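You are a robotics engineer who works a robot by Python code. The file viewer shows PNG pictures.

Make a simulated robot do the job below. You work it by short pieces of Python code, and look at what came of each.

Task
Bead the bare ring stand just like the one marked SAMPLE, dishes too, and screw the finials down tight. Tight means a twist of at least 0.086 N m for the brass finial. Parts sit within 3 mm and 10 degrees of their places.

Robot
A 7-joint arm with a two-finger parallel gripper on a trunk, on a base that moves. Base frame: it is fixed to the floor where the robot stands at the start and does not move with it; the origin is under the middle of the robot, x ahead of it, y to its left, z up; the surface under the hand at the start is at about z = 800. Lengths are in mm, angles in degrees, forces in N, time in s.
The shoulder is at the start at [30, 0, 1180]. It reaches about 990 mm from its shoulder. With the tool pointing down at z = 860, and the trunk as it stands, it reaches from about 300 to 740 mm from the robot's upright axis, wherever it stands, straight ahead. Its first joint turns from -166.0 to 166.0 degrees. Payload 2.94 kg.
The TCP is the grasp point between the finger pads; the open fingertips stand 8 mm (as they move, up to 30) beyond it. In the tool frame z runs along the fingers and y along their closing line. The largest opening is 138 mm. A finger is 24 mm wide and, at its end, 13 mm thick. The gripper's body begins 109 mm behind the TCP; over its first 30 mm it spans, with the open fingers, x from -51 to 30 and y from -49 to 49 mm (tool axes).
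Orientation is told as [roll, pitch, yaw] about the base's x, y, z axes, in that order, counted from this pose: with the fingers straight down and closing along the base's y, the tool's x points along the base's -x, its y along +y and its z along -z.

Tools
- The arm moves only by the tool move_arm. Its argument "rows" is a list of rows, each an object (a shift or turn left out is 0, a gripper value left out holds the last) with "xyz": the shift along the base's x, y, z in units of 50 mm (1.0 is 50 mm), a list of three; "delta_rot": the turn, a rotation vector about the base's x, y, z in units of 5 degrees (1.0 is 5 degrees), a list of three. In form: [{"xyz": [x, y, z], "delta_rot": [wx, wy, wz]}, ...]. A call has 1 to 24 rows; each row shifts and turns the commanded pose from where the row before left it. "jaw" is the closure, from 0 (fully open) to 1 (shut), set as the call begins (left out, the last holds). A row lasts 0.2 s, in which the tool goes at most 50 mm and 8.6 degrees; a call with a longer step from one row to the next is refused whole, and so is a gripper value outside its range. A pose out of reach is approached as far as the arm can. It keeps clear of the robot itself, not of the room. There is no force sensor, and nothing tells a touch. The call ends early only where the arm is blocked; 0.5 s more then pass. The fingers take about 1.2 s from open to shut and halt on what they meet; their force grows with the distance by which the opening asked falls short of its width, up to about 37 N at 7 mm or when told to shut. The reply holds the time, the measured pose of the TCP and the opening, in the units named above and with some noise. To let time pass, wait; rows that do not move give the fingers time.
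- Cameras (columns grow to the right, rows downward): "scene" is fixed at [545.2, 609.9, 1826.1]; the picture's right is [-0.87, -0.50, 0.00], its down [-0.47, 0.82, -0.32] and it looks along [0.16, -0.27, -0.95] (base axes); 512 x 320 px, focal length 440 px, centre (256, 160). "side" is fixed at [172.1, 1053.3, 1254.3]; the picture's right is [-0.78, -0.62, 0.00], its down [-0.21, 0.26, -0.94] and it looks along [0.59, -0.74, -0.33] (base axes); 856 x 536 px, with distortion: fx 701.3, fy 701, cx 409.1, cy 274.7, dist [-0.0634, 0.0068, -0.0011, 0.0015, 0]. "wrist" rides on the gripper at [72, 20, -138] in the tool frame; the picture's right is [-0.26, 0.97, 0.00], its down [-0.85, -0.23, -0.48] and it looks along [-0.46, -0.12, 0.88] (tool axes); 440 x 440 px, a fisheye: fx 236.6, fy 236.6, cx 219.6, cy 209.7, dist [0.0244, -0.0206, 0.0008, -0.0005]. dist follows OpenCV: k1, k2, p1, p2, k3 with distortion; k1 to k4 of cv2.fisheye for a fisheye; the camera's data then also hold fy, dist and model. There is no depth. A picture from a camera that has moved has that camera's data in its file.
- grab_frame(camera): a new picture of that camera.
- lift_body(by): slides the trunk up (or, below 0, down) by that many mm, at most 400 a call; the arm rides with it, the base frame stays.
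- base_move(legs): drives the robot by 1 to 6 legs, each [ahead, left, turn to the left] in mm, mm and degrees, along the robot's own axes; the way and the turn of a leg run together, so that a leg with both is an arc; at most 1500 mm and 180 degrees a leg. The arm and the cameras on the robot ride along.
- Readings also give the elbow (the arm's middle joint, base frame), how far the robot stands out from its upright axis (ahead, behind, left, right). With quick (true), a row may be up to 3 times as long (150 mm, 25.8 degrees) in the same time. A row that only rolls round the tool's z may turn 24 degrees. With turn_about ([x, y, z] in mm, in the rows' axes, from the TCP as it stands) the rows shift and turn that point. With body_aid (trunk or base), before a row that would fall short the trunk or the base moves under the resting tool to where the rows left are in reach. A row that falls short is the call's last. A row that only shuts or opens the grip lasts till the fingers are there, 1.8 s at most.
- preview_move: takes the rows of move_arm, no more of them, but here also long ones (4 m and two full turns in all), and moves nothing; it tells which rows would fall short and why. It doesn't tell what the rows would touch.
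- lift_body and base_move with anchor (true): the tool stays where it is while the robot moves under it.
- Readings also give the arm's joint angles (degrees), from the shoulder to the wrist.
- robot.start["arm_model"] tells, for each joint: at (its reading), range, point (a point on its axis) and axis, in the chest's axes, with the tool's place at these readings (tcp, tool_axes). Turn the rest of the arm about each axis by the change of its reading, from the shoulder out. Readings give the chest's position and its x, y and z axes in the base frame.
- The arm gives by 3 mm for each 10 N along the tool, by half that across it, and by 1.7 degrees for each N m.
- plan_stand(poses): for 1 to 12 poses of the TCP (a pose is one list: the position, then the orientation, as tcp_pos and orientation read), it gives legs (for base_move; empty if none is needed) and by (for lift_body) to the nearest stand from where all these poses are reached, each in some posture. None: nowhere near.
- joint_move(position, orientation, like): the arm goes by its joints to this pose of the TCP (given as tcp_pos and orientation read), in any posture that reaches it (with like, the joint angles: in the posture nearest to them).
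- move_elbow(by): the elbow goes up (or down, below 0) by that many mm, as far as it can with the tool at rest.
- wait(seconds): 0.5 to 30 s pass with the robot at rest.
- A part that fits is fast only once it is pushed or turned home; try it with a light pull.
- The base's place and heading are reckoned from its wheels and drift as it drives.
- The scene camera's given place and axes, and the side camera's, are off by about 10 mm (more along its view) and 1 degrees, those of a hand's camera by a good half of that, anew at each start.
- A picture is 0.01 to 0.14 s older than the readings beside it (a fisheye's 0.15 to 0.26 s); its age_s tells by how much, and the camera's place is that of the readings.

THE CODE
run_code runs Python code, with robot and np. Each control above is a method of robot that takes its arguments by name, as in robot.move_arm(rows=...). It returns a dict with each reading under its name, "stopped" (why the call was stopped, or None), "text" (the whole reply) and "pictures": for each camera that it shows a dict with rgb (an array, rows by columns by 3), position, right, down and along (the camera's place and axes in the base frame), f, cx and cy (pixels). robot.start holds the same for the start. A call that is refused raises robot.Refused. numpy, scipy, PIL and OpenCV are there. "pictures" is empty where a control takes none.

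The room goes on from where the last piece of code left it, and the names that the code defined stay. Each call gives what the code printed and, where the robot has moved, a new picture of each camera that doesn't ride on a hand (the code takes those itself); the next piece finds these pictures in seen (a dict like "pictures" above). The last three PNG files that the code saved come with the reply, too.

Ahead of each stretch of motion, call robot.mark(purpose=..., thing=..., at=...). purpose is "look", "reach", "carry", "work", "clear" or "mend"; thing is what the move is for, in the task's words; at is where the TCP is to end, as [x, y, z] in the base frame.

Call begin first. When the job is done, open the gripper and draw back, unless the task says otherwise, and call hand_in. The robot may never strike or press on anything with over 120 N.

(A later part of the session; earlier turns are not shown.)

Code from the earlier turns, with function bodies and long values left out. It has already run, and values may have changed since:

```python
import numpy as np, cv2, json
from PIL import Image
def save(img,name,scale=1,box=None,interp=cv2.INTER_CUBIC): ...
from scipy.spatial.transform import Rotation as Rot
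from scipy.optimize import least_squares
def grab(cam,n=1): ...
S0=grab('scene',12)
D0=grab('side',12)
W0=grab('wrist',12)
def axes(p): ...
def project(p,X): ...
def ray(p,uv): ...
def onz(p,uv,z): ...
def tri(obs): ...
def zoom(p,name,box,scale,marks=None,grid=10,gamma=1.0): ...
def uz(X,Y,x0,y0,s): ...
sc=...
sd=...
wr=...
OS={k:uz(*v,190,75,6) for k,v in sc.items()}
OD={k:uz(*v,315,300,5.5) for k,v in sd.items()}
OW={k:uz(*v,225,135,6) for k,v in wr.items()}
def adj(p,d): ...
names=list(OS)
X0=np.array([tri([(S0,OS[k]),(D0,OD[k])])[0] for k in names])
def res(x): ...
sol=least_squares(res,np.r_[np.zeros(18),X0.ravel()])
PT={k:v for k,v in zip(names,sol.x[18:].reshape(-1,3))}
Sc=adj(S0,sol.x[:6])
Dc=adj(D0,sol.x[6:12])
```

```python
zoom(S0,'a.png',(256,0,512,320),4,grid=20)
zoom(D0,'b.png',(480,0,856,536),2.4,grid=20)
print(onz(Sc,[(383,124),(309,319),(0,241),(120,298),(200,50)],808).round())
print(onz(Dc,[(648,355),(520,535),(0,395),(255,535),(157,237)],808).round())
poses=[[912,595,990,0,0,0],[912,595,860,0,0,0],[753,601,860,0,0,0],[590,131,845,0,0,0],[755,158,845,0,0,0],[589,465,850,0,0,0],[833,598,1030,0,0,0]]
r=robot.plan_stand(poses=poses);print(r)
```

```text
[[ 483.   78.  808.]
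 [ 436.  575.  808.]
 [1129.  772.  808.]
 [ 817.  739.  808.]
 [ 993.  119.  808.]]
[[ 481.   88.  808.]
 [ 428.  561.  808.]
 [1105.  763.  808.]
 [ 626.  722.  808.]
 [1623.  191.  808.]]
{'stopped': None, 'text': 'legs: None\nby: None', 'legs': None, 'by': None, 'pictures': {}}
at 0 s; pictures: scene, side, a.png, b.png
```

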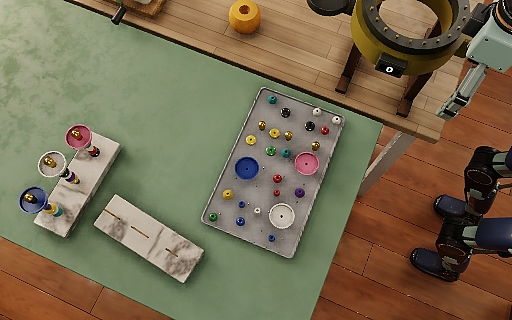

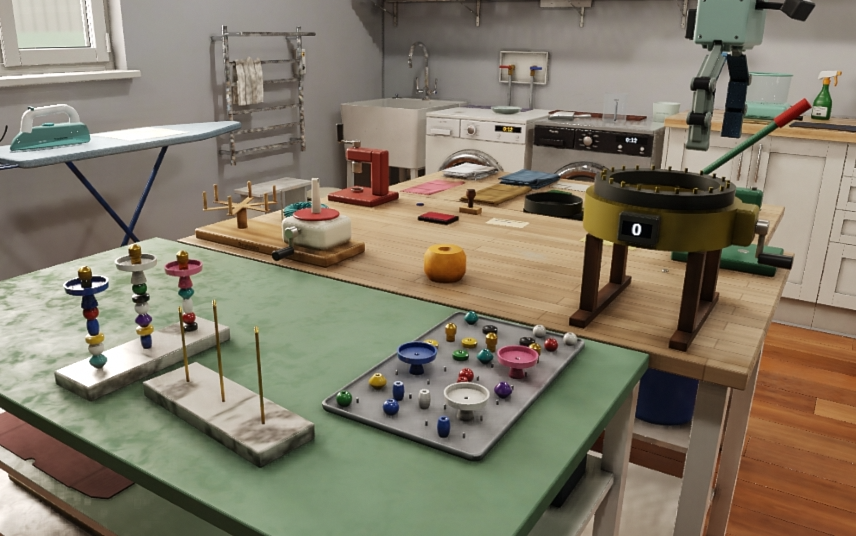

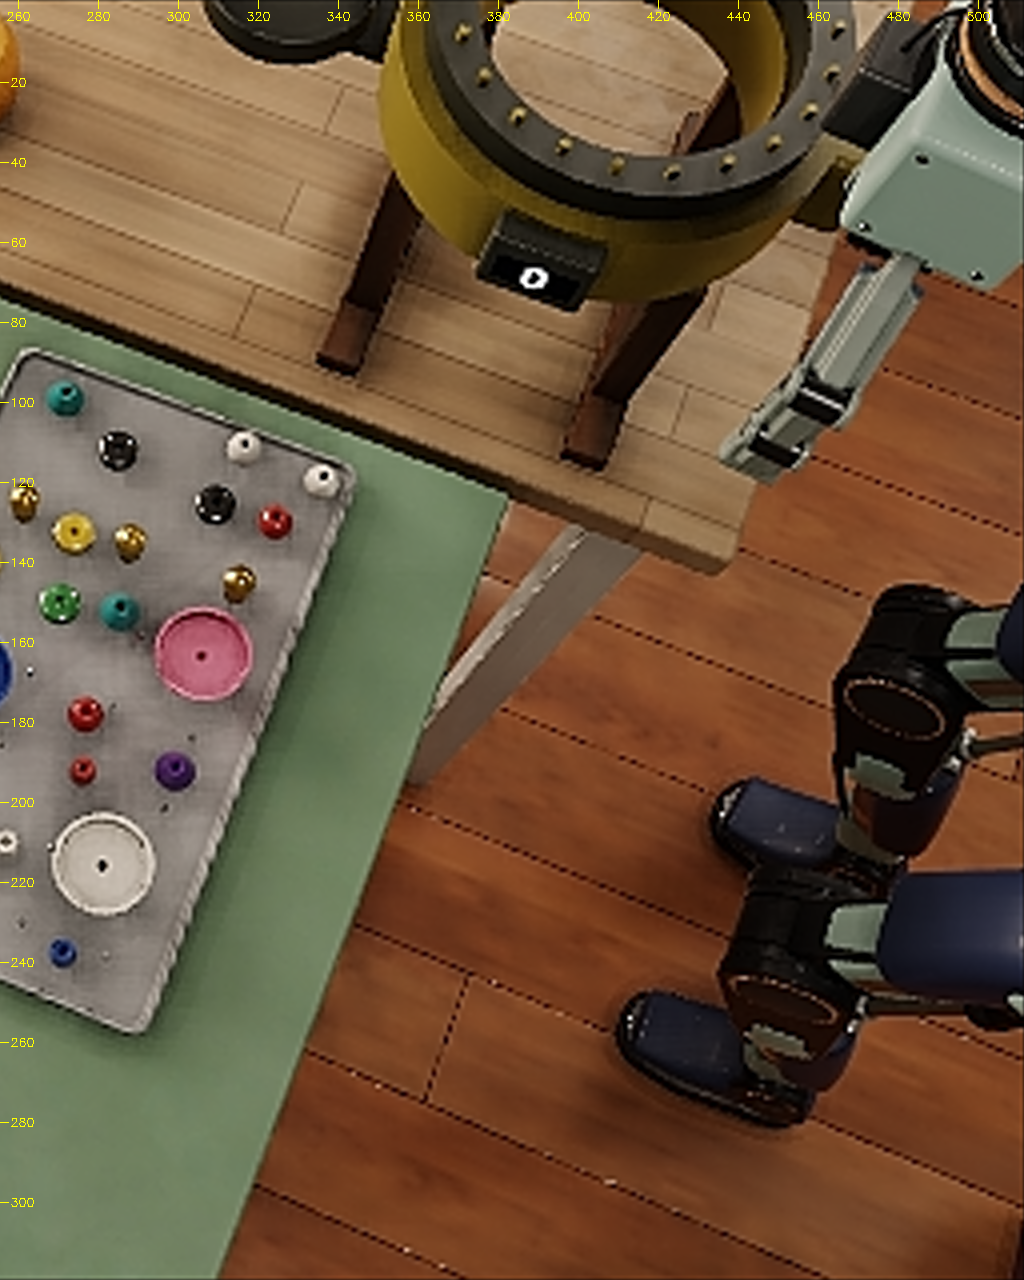

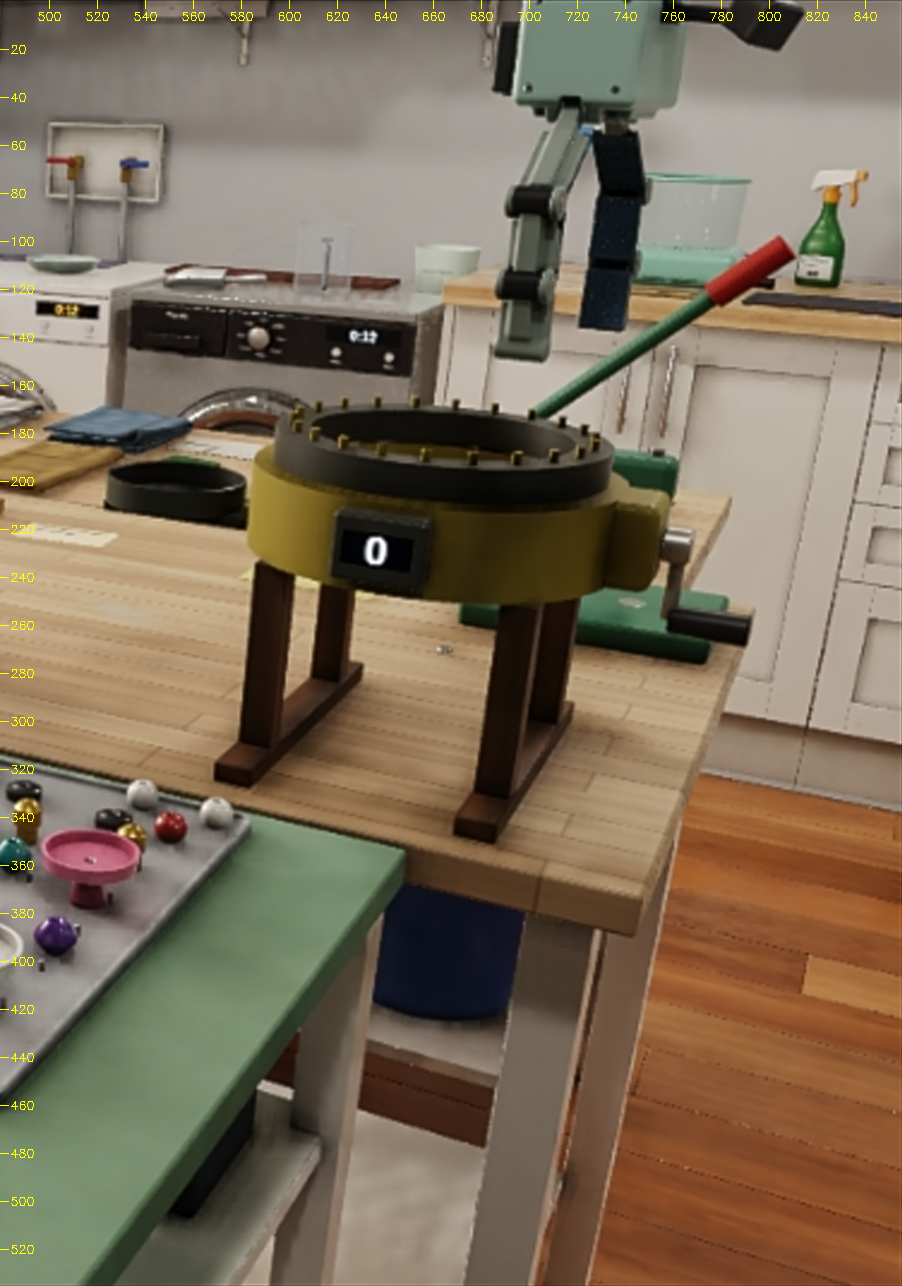

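```python
def ps(poses,label=''):
    r=robot.plan_stand(poses=poses);print(label,r['legs'],r['by'])
ps([[912,595,975,0,0,0]],'F top')
ps([[912,595,975,0,0,0],[912,595,860,0,0,0]],'F top+low')
ps([[833,598,1000,0,0,0],[833,598,860,0,0,0]],'M')
ps([[753,601,1000,0,0,0],[753,601,860,0,0,0]],'N')
tray=[[590,131,845,0,0,0],[755,158,845,0,0,0],[589,465,850,0,0,0],[731,486,850,0,0,0]]
ps(tray,'tray')
ps(tray+[[833,598,1000,0,0,0],[833,598,860,0,0,0]],'tray+M')
ps([[743,234,860,0,0,0],[912,595,975,0,0,0]],'fin+F')
for pit in (-5,-10,-15,-20,-30):
    ps([[t[0],t[1],t[2],0,pit,0] for t in tray]+[[912,595,975,0,pit,0],[912,595,860,0,pit,0]],'pitch %d'%pit)
for x in (850,860,870,880,890,900):
    ps([[743,234,860,0,0,0],[x,595,975,0,0,0]],'fin+x=%d'%x)
```

```text
F top [[525.0, 975.0, 0.0]] 0.0
F top+low [[525.0, 975.0, 0.0]] 0.0
M [[450.0, 975.0, 0.0]] 0.0
N [[150.0, 450.0, 0.0]] 0.0
tray [[150.0, 225.0, 0.0]] 0.0
tray+M [[150.0, 450.0, 0.0]] 0.0
fin+F None None
pitch -5 None None
pitch -10 None None
pitch -15 None None
pitch -20 [[150.0, 450.0, 0.0]] 0.0
pitch -30 [[150.0, 450.0, 0.0]] 0.0
fin+x=850 None None
fin+x=860 None None
fin+x=870 None None
fin+x=880 None None
fin+x=890 None None
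fin+x=900 None None
at 0 s; pictures: scene, side
```

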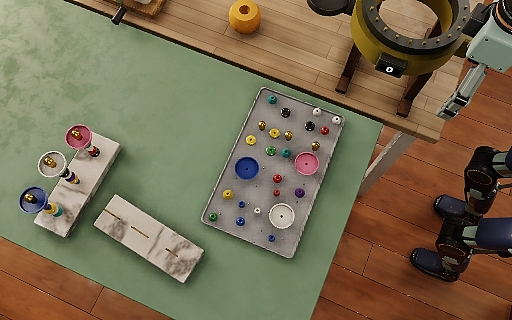

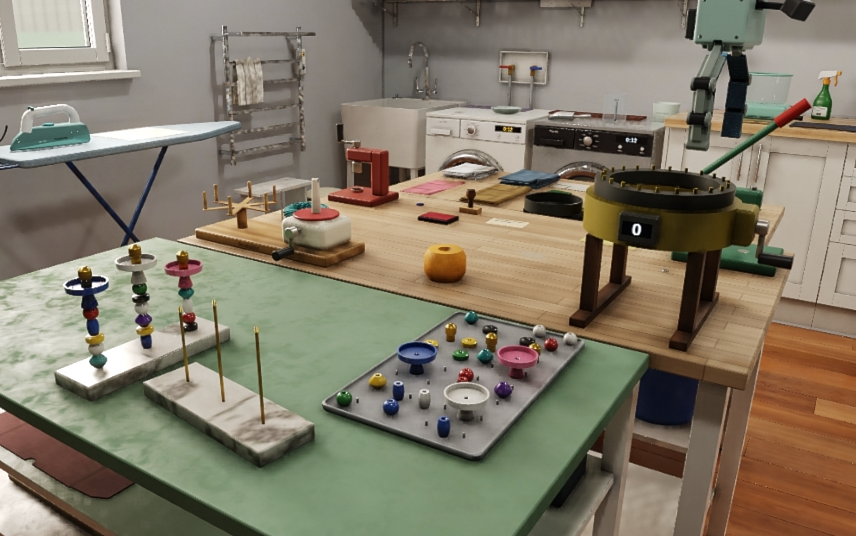

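```python
for X in range(950,1500,75):
    ps([[X,620,975,0,0,0]],'X=%d'%X)
for Y in (225,300,375,450,525,600):
    for X in (870,885,930):
        ps([[X,Y,900,0,0,0],[600,200,900,0,0,0]],'X=%d Y=%d'%(X,Y))
zoom(W0,'a.png',(180,70,440,200),5)
zoom(D0,'b.png',(0,380,260,536),5)
```

```text
X=950 [[525.0, 975.0, 0.0]] 0.0
X=1025 [[600.0, 975.0, 0.0]] 0.0
X=1100 [[750.0, 1050.0, 0.0]] 0.0
X=1175 [[825.0, 1050.0, 0.0]] 0.0
X=1250 [[900.0, 1050.0, 0.0]] 0.0
X=1325 [[975.0, 1050.0, 0.0]] 0.0
X=1400 [[1050.0, 1050.0, 0.0]] 0.0
X=1475 [[1125.0, 1050.0, 0.0]] 0.0
X=870 Y=225 None None
X=885 Y=225 None None
X=930 Y=225 None None
X=870 Y=300 None None
X=885 Y=300 None None
X=930 Y=300 None None
X=870 Y=375 None None
X=885 Y=375 None None
X=930 Y=375 None None
X=870 Y=450 None None
X=885 Y=450 None None
X=930 Y=450 None None
X=870 Y=525 None None
X=885 Y=525 None None
X=930 Y=525 None None
X=870 Y=600 None None
X=885 Y=600 None None
X=930 Y=600 None None
at 0 s; pictures: scene, side, a.png, b.png
```

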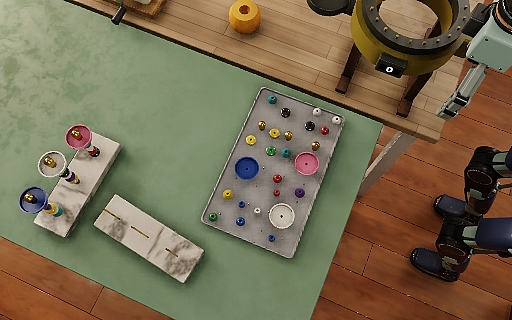

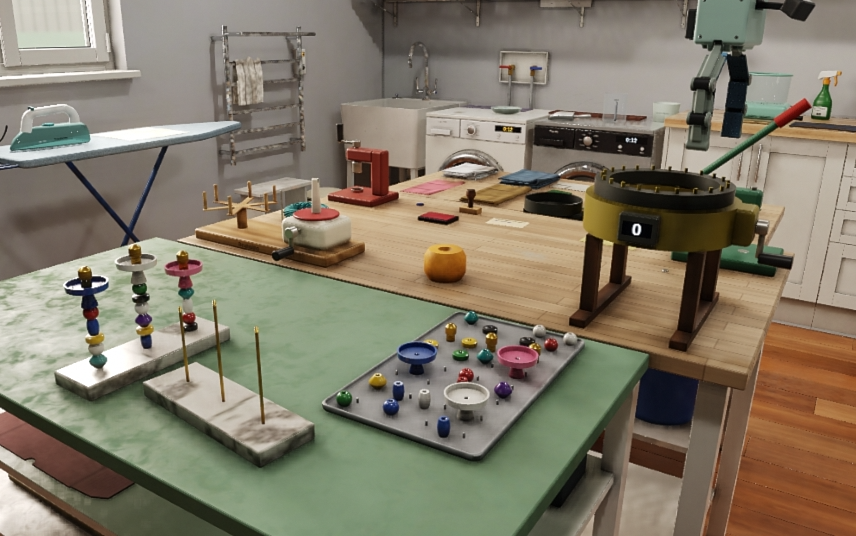

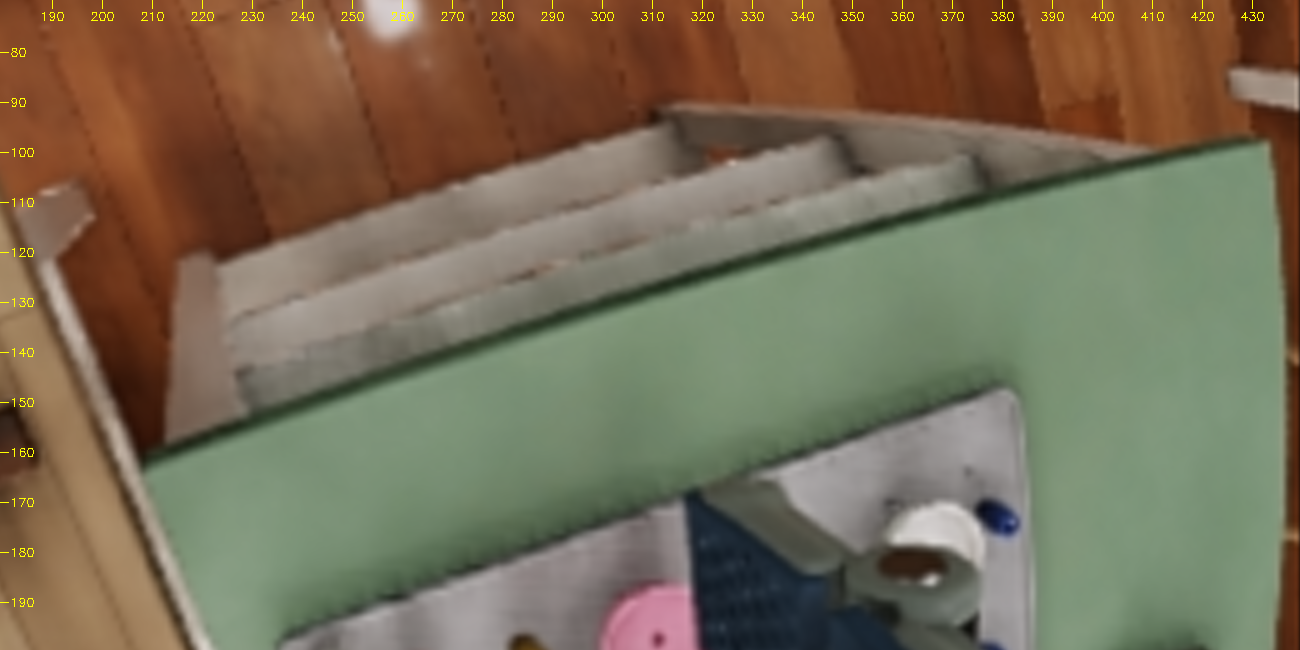

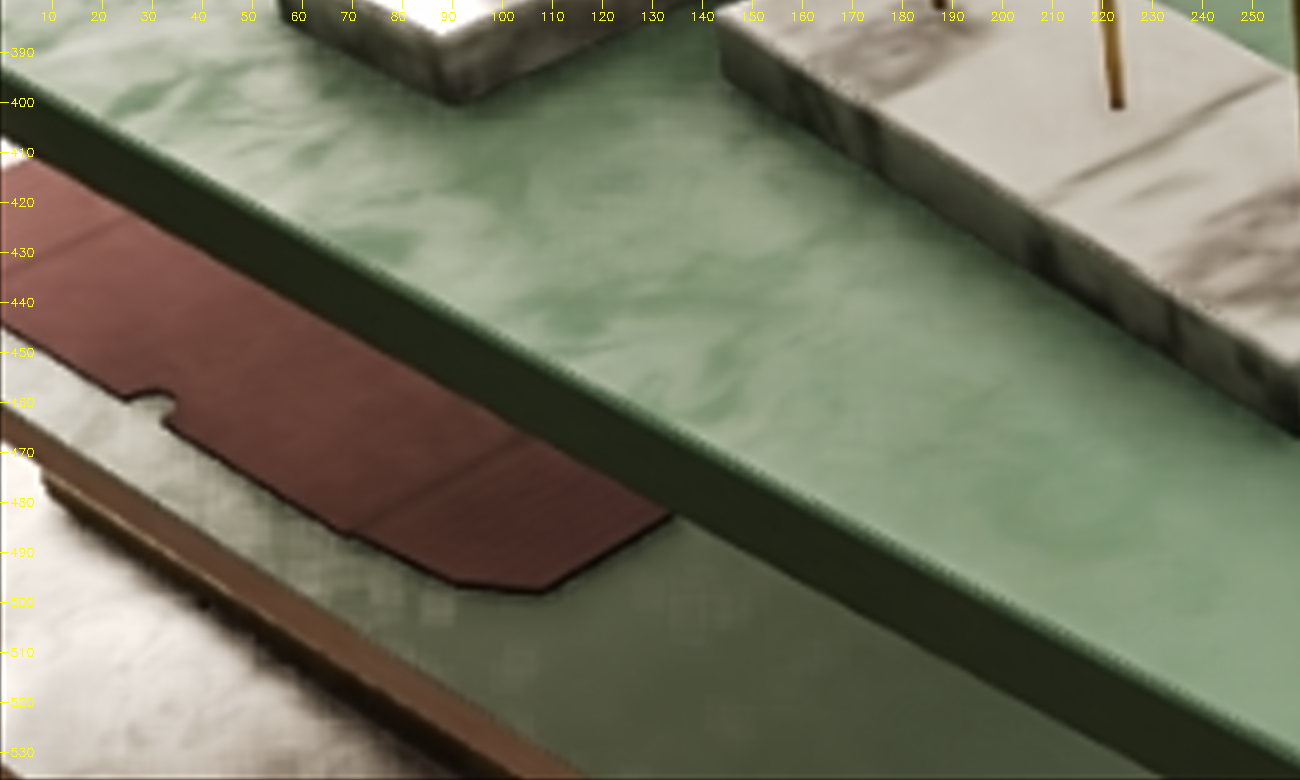

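```python
Wc=adj(W0,sol.x[12:18])
print(onz(Wc,[(215.5,121),(222,120),(310,92.5),(313,90.5)],0).round())
print(onz(Wc,[(208,162.5),(300,128.5),(433.5,97.7),(436,150)],808).round())
for X in (1040,1055,1070,1085):
    ps([[X,620,975,0,0,0]],'X=%d'%X)
AM=robot.start['arm_model']
q0=np.array(AM['at']);Pn=np.array(AM['point']);Ax=np.array(AM['axis']);Ax/=np.linalg.norm(Ax,axis=1,keepdims=True)
print(np.linalg.norm(Pn[3]-Pn[1]),np.linalg.norm(Pn[5]-Pn[3]))
def fk(q,allp=False):
    R=np.eye(3);t=np.zeros(3);pts=[]
    for i in range(7):
        pts.append(R@Pn[i]+t)
        Ri=Rot.from_rotvec(Ax[i]*np.radians(q[i]-q0[i])).as_matrix()
        t=R@(Pn[i]-Ri@Pn[i])+t;R=R@Ri
    p=R@np.array(AM['tcp'])+t;Rt=R@np.array(AM['tool_axes']).T
    return (p,Rt,np.array(pts)) if allp else (p,Rt)
for q4 in (2,10,20,30,40,50):
    q=np.array([0,45,0,q4,0,0,0.]);p,Rt,pts=fk(q,True);print(q4,np.linalg.norm(pts[5]-pts[1]).round(1))
# preview reach straight ahead from here
def prev(rows): 
    r=robot.preview_move(rows=rows);print(r['text'])
for X in (720,735,745):
    prev([{'xyz':[(X-417.7)/50,-115.7/50,(930-1140.9)/50]}])
```

```text
[[495.  78.   0.]
 [499. 112.   0.]
 [451. 617.   0.]
 [443. 637.   0.]]
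[[481.  76. 808.]
 [455. 277. 808.]
 [422. 684. 808.]
 [569. 695. 808.]]
X=1040 [[600.0, 975.0, 0.0]] 0.0
X=1055 [[600.0, 975.0, 0.0]] 0.0
X=1070 [[600.0, 975.0, 0.0]] 0.0
X=1085 [[600.0, 975.0, 0.0]] 0.0
361.6013274311918 351.64769301105895
2 711.0
10 713.2
20 711.1
30 703.5
40 690.5
50 672.4
every row is in reach
every row is in reach
every row is in reach
at 0 s; pictures: scene, side
```

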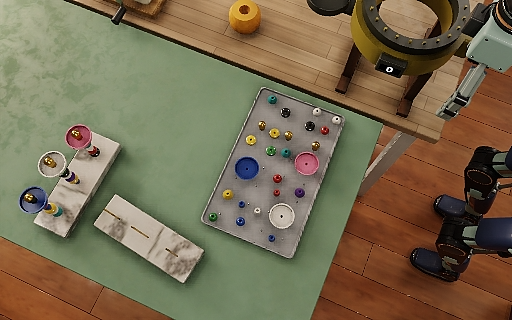

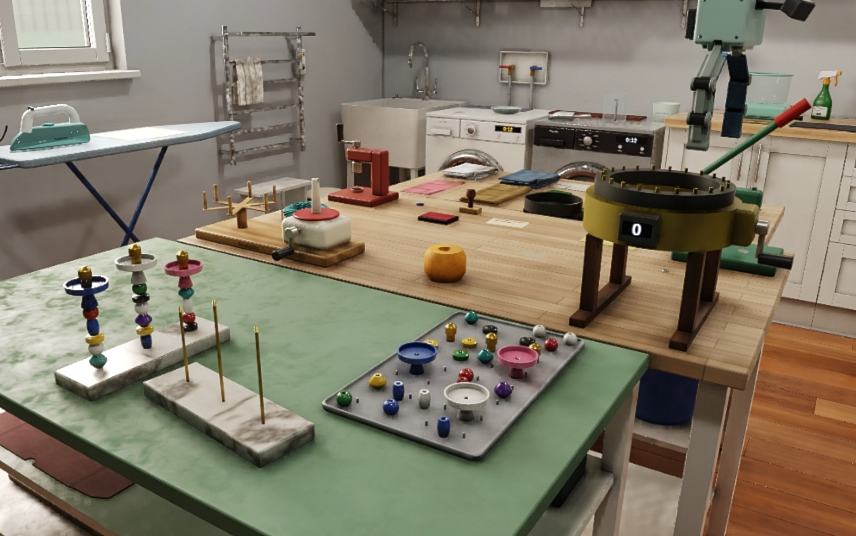

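```python
print('wood corner',onz(Sc,[(440,132)],800).round(),onz(Dc,[(745,374)],800).round())
print('wood leg foot',onz(Wc,[(196,106),(199,113)],0).round(), onz(Sc,[(361,195)],0).round())
print('white thing',onz(Wc,[(426,85)],0).round())
for i in range(4):
    p=grab('wrist');print(p['position'],p['right'],p['age_s'])
for X in (750,760,770):
    prev([{'xyz':[(X-417.7)/50,-115.7/50,(930-1140.9)/50]}])
zoom(D0,'a.png',(660,0,856,170),6)
zoom(W0,'b.png',(0,0,440,440),2.6,grid=20)
```

```text
wood corner [[350.  25. 800.]] [[350.  45. 800.]]
wood leg foot [[389.   1.   0.]
 [430.   5.   0.]] [[386.  -1.   0.]]
white thing [[ 460. 1548.    0.]]
[ 345.9  135.1 1279.1] [2.619e-01 9.651e-01 8.000e-04] 0.21
[ 345.9  135.1 1279.1] [2.619e-01 9.651e-01 8.000e-04] 0.21
[ 345.9  135.1 1279.1] [2.619e-01 9.651e-01 8.000e-04] 0.21
[ 345.9  135.1 1279.1] [2.619e-01 9.651e-01 8.000e-04] 0.21
would fall short: row 1 (row 1: the arm is stretched; short by 7.0 mm and 0.0 degrees; no clear posture reaches the last pose from here; it does with the base 100.0 mm ahead and 0.0 to the left; it does with the tool turned by [0.0, -15.0, 0.0] degrees about the base axes; with body_aid the robot looks for a place from which the rows are in reach)
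would fall short: row 1 (row 1: the arm is stretched; short by 19.0 mm and 0.0 degrees; no clear posture reaches the last pose from here; it does with the base 100.0 mm ahead and 0.0 to the left; it does with the tool turned by [0.0, -15.0, 0.0] degrees about the base axes; with body_aid the robot looks for a place from which the rows are in reach)
would fall short: row 1 (row 1: the arm is stretched; short by 32.0 mm and 0.0 degrees; no clear posture reaches the last pose from here; it does with the base 100.0 mm ahead and 0.0 to the left; it does with the tool turned by [21.0, -21.0, 0.0] degrees about the base axes; with body_aid the robot looks for a place from which the rows are in reach)
at 0 s; pictures: scene, side, a.png, b.png
```

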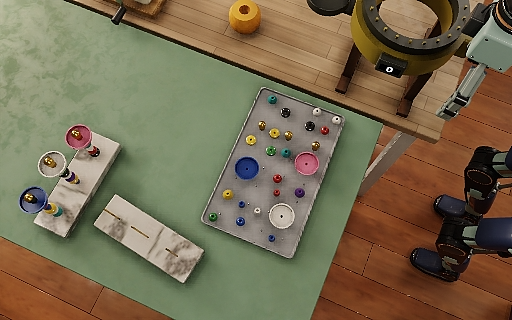

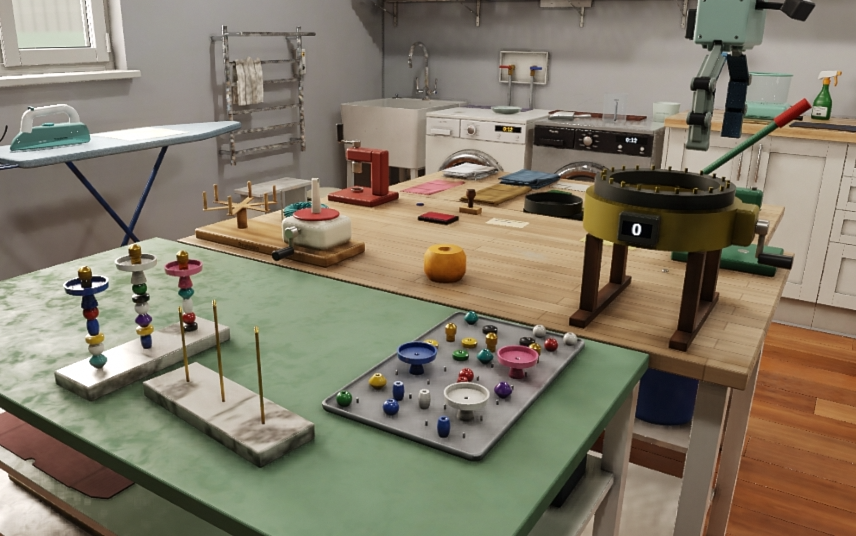

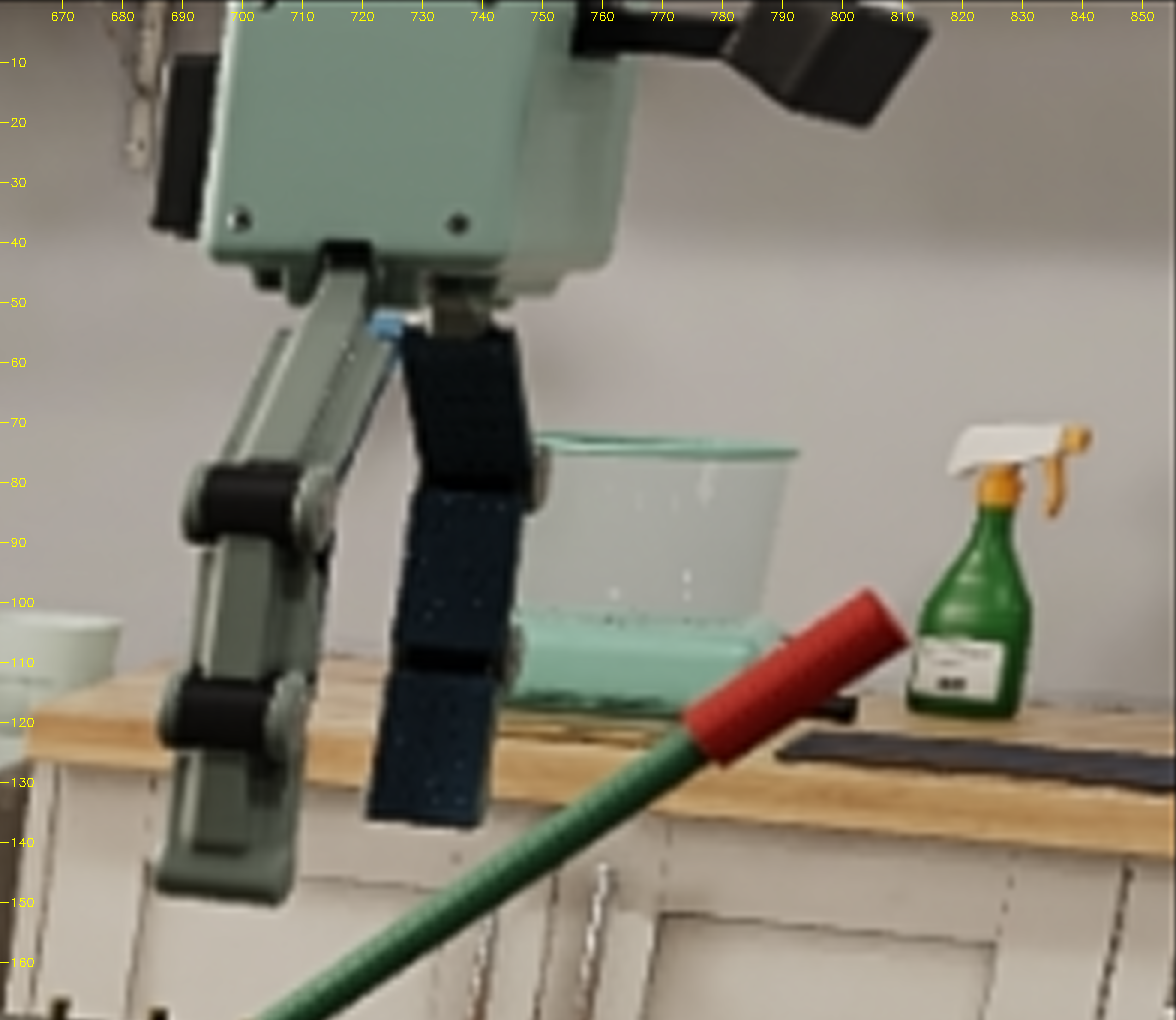

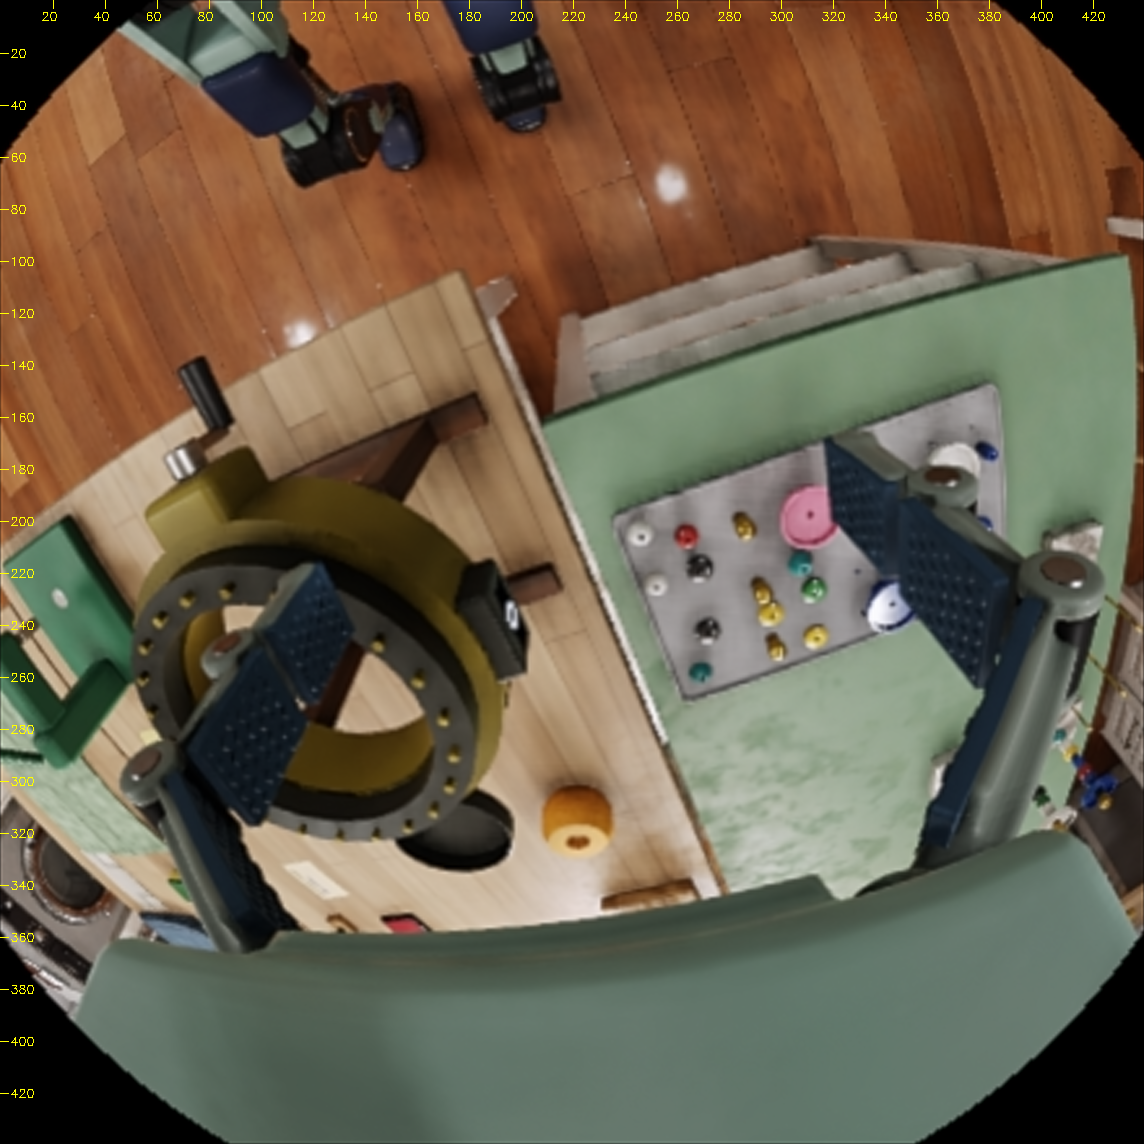

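```python
LOG=[]
robot.mark(purpose='reach',thing='teal bead in the tray',at=[573,606,1141])
r=robot.base_move(legs=[[155,490,0]])
print(r['text']);cur=r
W1=grab('wrist',12);S1=grab('scene',6);D1=grab('side',6)
print(W1['position'])
zoom(W1,'a.png',(0,0,440,440),2.8,grid=20)
```

```text
time: 4.6
tcp_pos: [568.8, 599.4, 1140.7]
orientation: [-0.2, 0.0, -0.3]
width: 138.0
joint angles: [-22.1, 6.4, -5.9, 109.5, 0.7, 64.2, 15.9]
elbow: [252.1, 505.9, 1533.1]
trunk travel left (down, up): [-400.0, 54.0]
robot x, y, heading: [146.6, 486.5, -0.3]
stands out: [468.0, 283.0, 283.0, 283.0]
chest position: [152.0, 485.5, 1178.8]
chest axes: [[1.0, -0.0058, -0.0004], [0.0058, 1.0, -0.0008], [0.0004, 0.0008, 1.0]]
[ 498.7  620.2 1278. ]
at 5 s; pictures: scene, side, a.png
```

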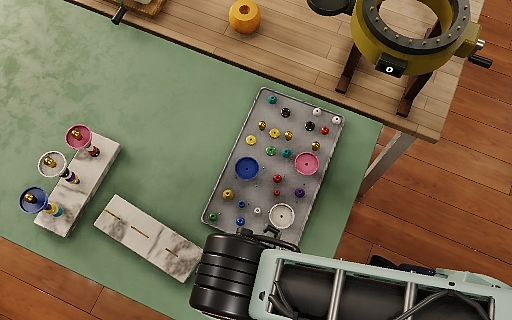

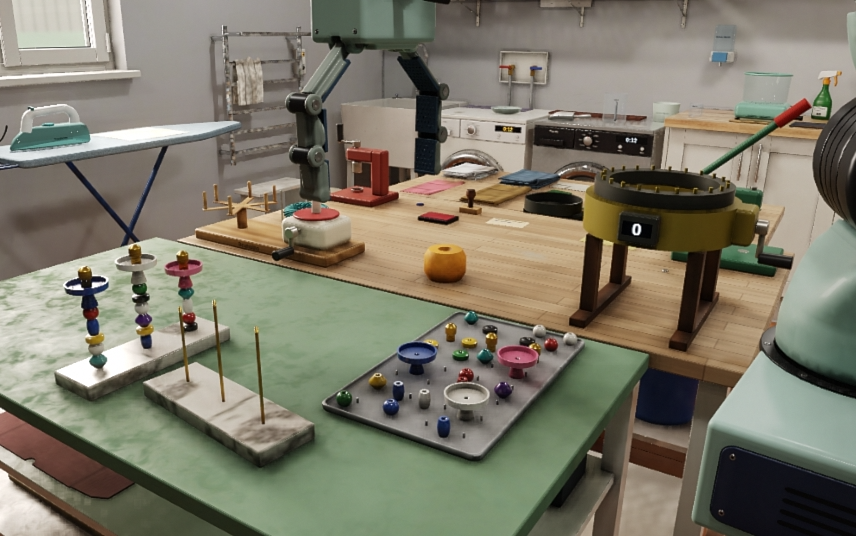

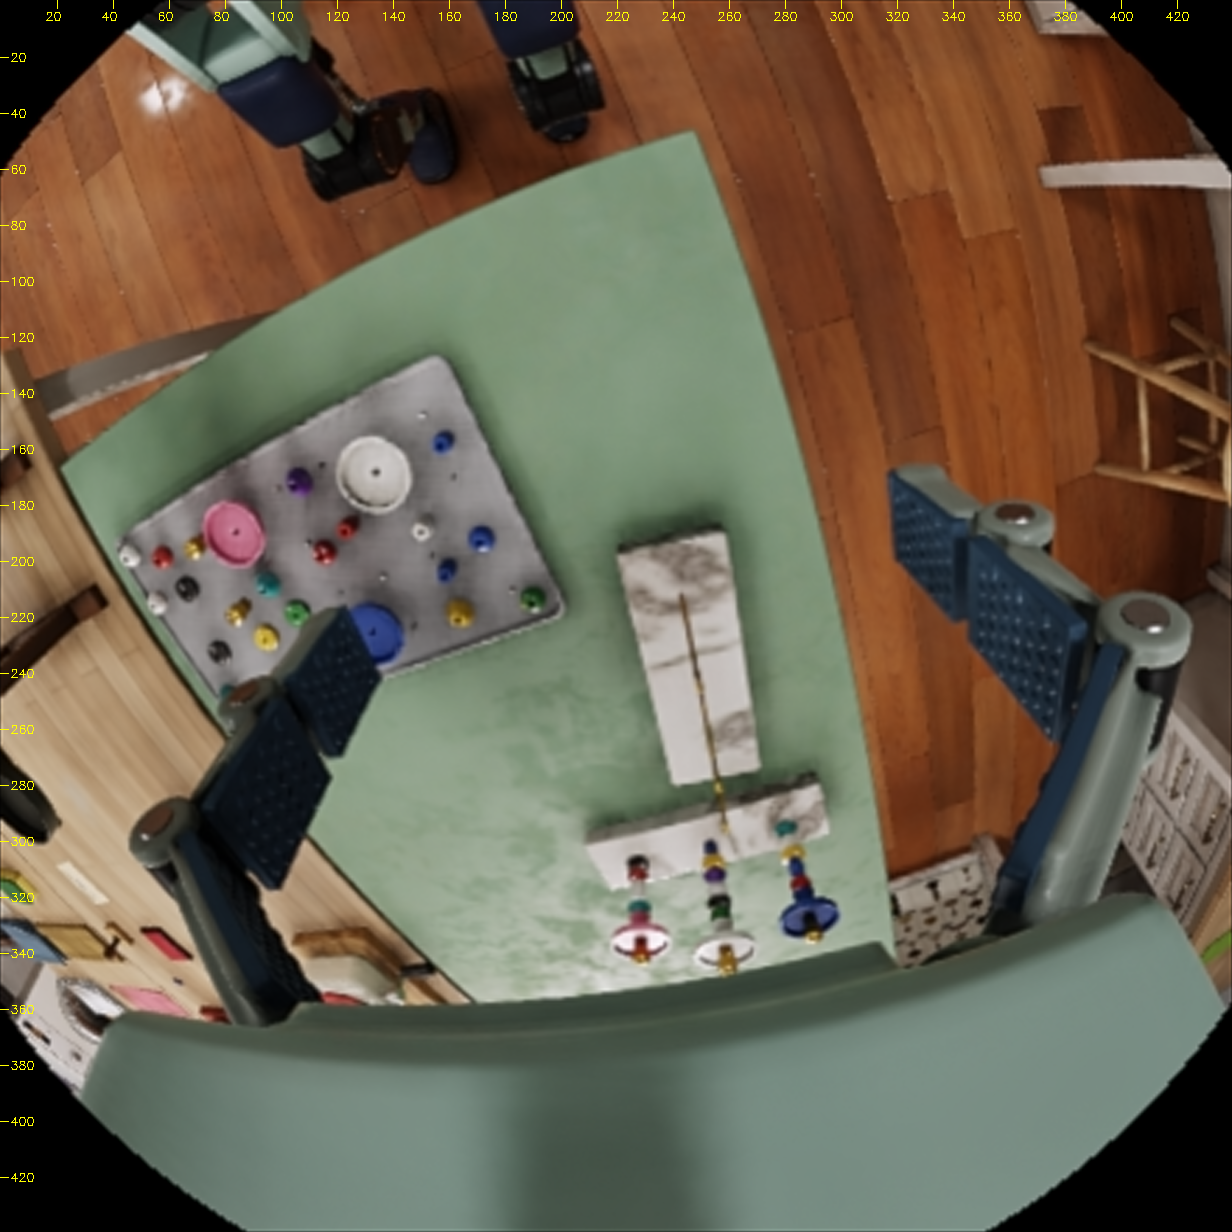

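```python
def cam_from(r):
    R=Rot.from_euler('xyz',r['orientation'],degrees=True).as_matrix()@np.diag([-1,1,-1.])
    return np.array(r['tcp_pos'])+R@np.array([72,20,-138.])
Ws=[]
for i in range(6):
    r=robot.wait(seconds=0.5);p=grab('wrist',4);d=grab('side',2);Ws.append((r,p,d))
    print(r['time'],r['tcp_pos'],r['orientation'],r['robot x, y, heading'],r['chest position'],r['joint angles'],'cam',p['position'],cam_from(r).round(1),p['along'])
def shift(a,b,box):
    x0,y0,x1,y1=box
    A=cv2.cvtColor(a[y0:y1,x0:x1].astype(np.float32),cv2.COLOR_RGB2GRAY);B=cv2.cvtColor(b[y0:y1,x0:x1].astype(np.float32),cv2.COLOR_RGB2GRAY)
    M=np.eye(2,3,dtype=np.float32)
    cc,M=cv2.findTransformECC(A,B,M,cv2.MOTION_TRANSLATION,(3,100,1e-6),None,3)
    return M[:,2].round(2)
for r,p,d in Ws:
    print(shift(W1['rgb'],p['rgb'],(130,120,300,310)),shift(D1['rgb'],d['rgb'],(285,90,335,170)))
cur=r
```

```text
5.1 [568.8, 598.2, 1140.7] [-0.1, 0.0, -0.3] [146.4, 486.0, -0.3] [151.8, 486.5, 1180.0] [-22.0, 6.4, -5.9, 109.5, 0.7, 64.2, 15.8] cam [ 496.3  619.5 1278.4] [ 496.9  618.8 1278.7] [ 0.4573 -0.1281 -0.88  ]
5.6 [568.9, 598.4, 1140.6] [-0.1, 0.0, -0.3] [146.4, 486.2, -0.3] [151.8, 486.7, 1180.0] [-22.0, 6.3, -5.9, 109.5, 0.7, 64.2, 15.8] cam [ 496.4  619.7 1278.4] [ 497.   619.  1278.6] [ 0.4573 -0.1281 -0.88  ]
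6.1 [568.9, 598.4, 1140.6] [-0.1, 0.0, -0.3] [146.4, 486.2, -0.3] [151.8, 486.7, 1180.0] [-22.0, 6.4, -5.9, 109.5, 0.7, 64.2, 15.8] cam [ 496.4  619.7 1278.4] [ 497.   619.  1278.6] [ 0.4573 -0.1282 -0.88  ]
6.6 [568.9, 598.4, 1140.6] [-0.1, 0.0, -0.3] [146.4, 486.2, -0.3] [151.8, 486.7, 1180.0] [-22.0, 6.4, -5.9, 109.5, 0.7, 64.2, 15.8] cam [ 496.4  619.7 1278.4] [ 497.   619.  1278.6] [ 0.4573 -0.1282 -0.88  ]
7.1 [568.9, 598.4, 1140.6] [-0.1, 0.0, -0.3] [146.4, 486.2, -0.3] [151.8, 486.7, 1180.0] [-22.0, 6.4, -5.9, 109.5, 0.7, 64.2, 15.8] cam [ 496.4  619.7 1278.4] [ 497.   619.  1278.6] [ 0.4573 -0.1281 -0.88  ]
7.6 [568.9, 598.4, 1140.6] [-0.1, 0.0, -0.3] [146.4, 486.2, -0.3] [151.8, 486.7, 1180.0] [-22.0, 6.4, -5.9, 109.5, 0.7, 64.2, 15.8] cam [ 496.4  619.7 1278.4] [ 497.   619.  1278.6] [ 0.4573 -0.1281 -0.88  ]
[-1.13 -0.07] [ 2.14 -0.66]
[-1.22 -0.05] [ 1.83 -0.65]
[-1.2  -0.06] [ 1.86 -0.63]
[-1.21 -0.05] [ 1.86 -0.61]
[-1.21 -0.07] [ 1.83 -0.61]
[-1.22 -0.05] [ 1.83 -0.63]
at 8 s; pictures: scene, side
```

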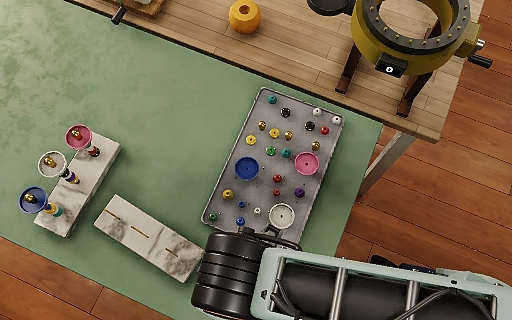

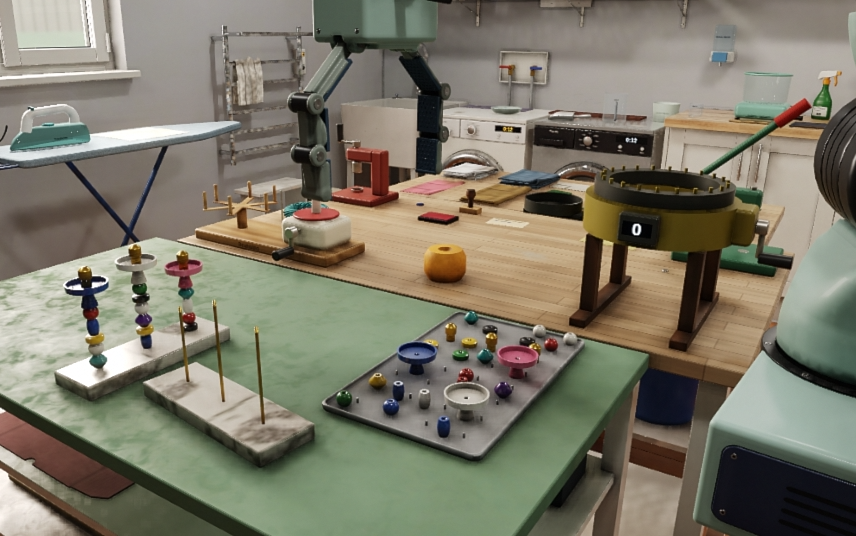

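```python
W1=grab('wrist',24)
def adjw(p,m):
    # mount correction in camera frame
    q=dict(p);A=axes(p);q['position']=p['position']+m[:3]@A
    A2=Rot.from_rotvec(np.radians(m[3:6])).as_matrix().T@A
    q['right'],q['down'],q['along']=A2;return q
mk=project(W1,np.array(list(PT.values())))
zoom(W1,'a.png',(35,120,210,255),8,marks=mk)
zoom(W1,'b.png',(195,180,315,355),7,marks=mk)
```

```text
at 8 s; pictures: a.png, b.png
```

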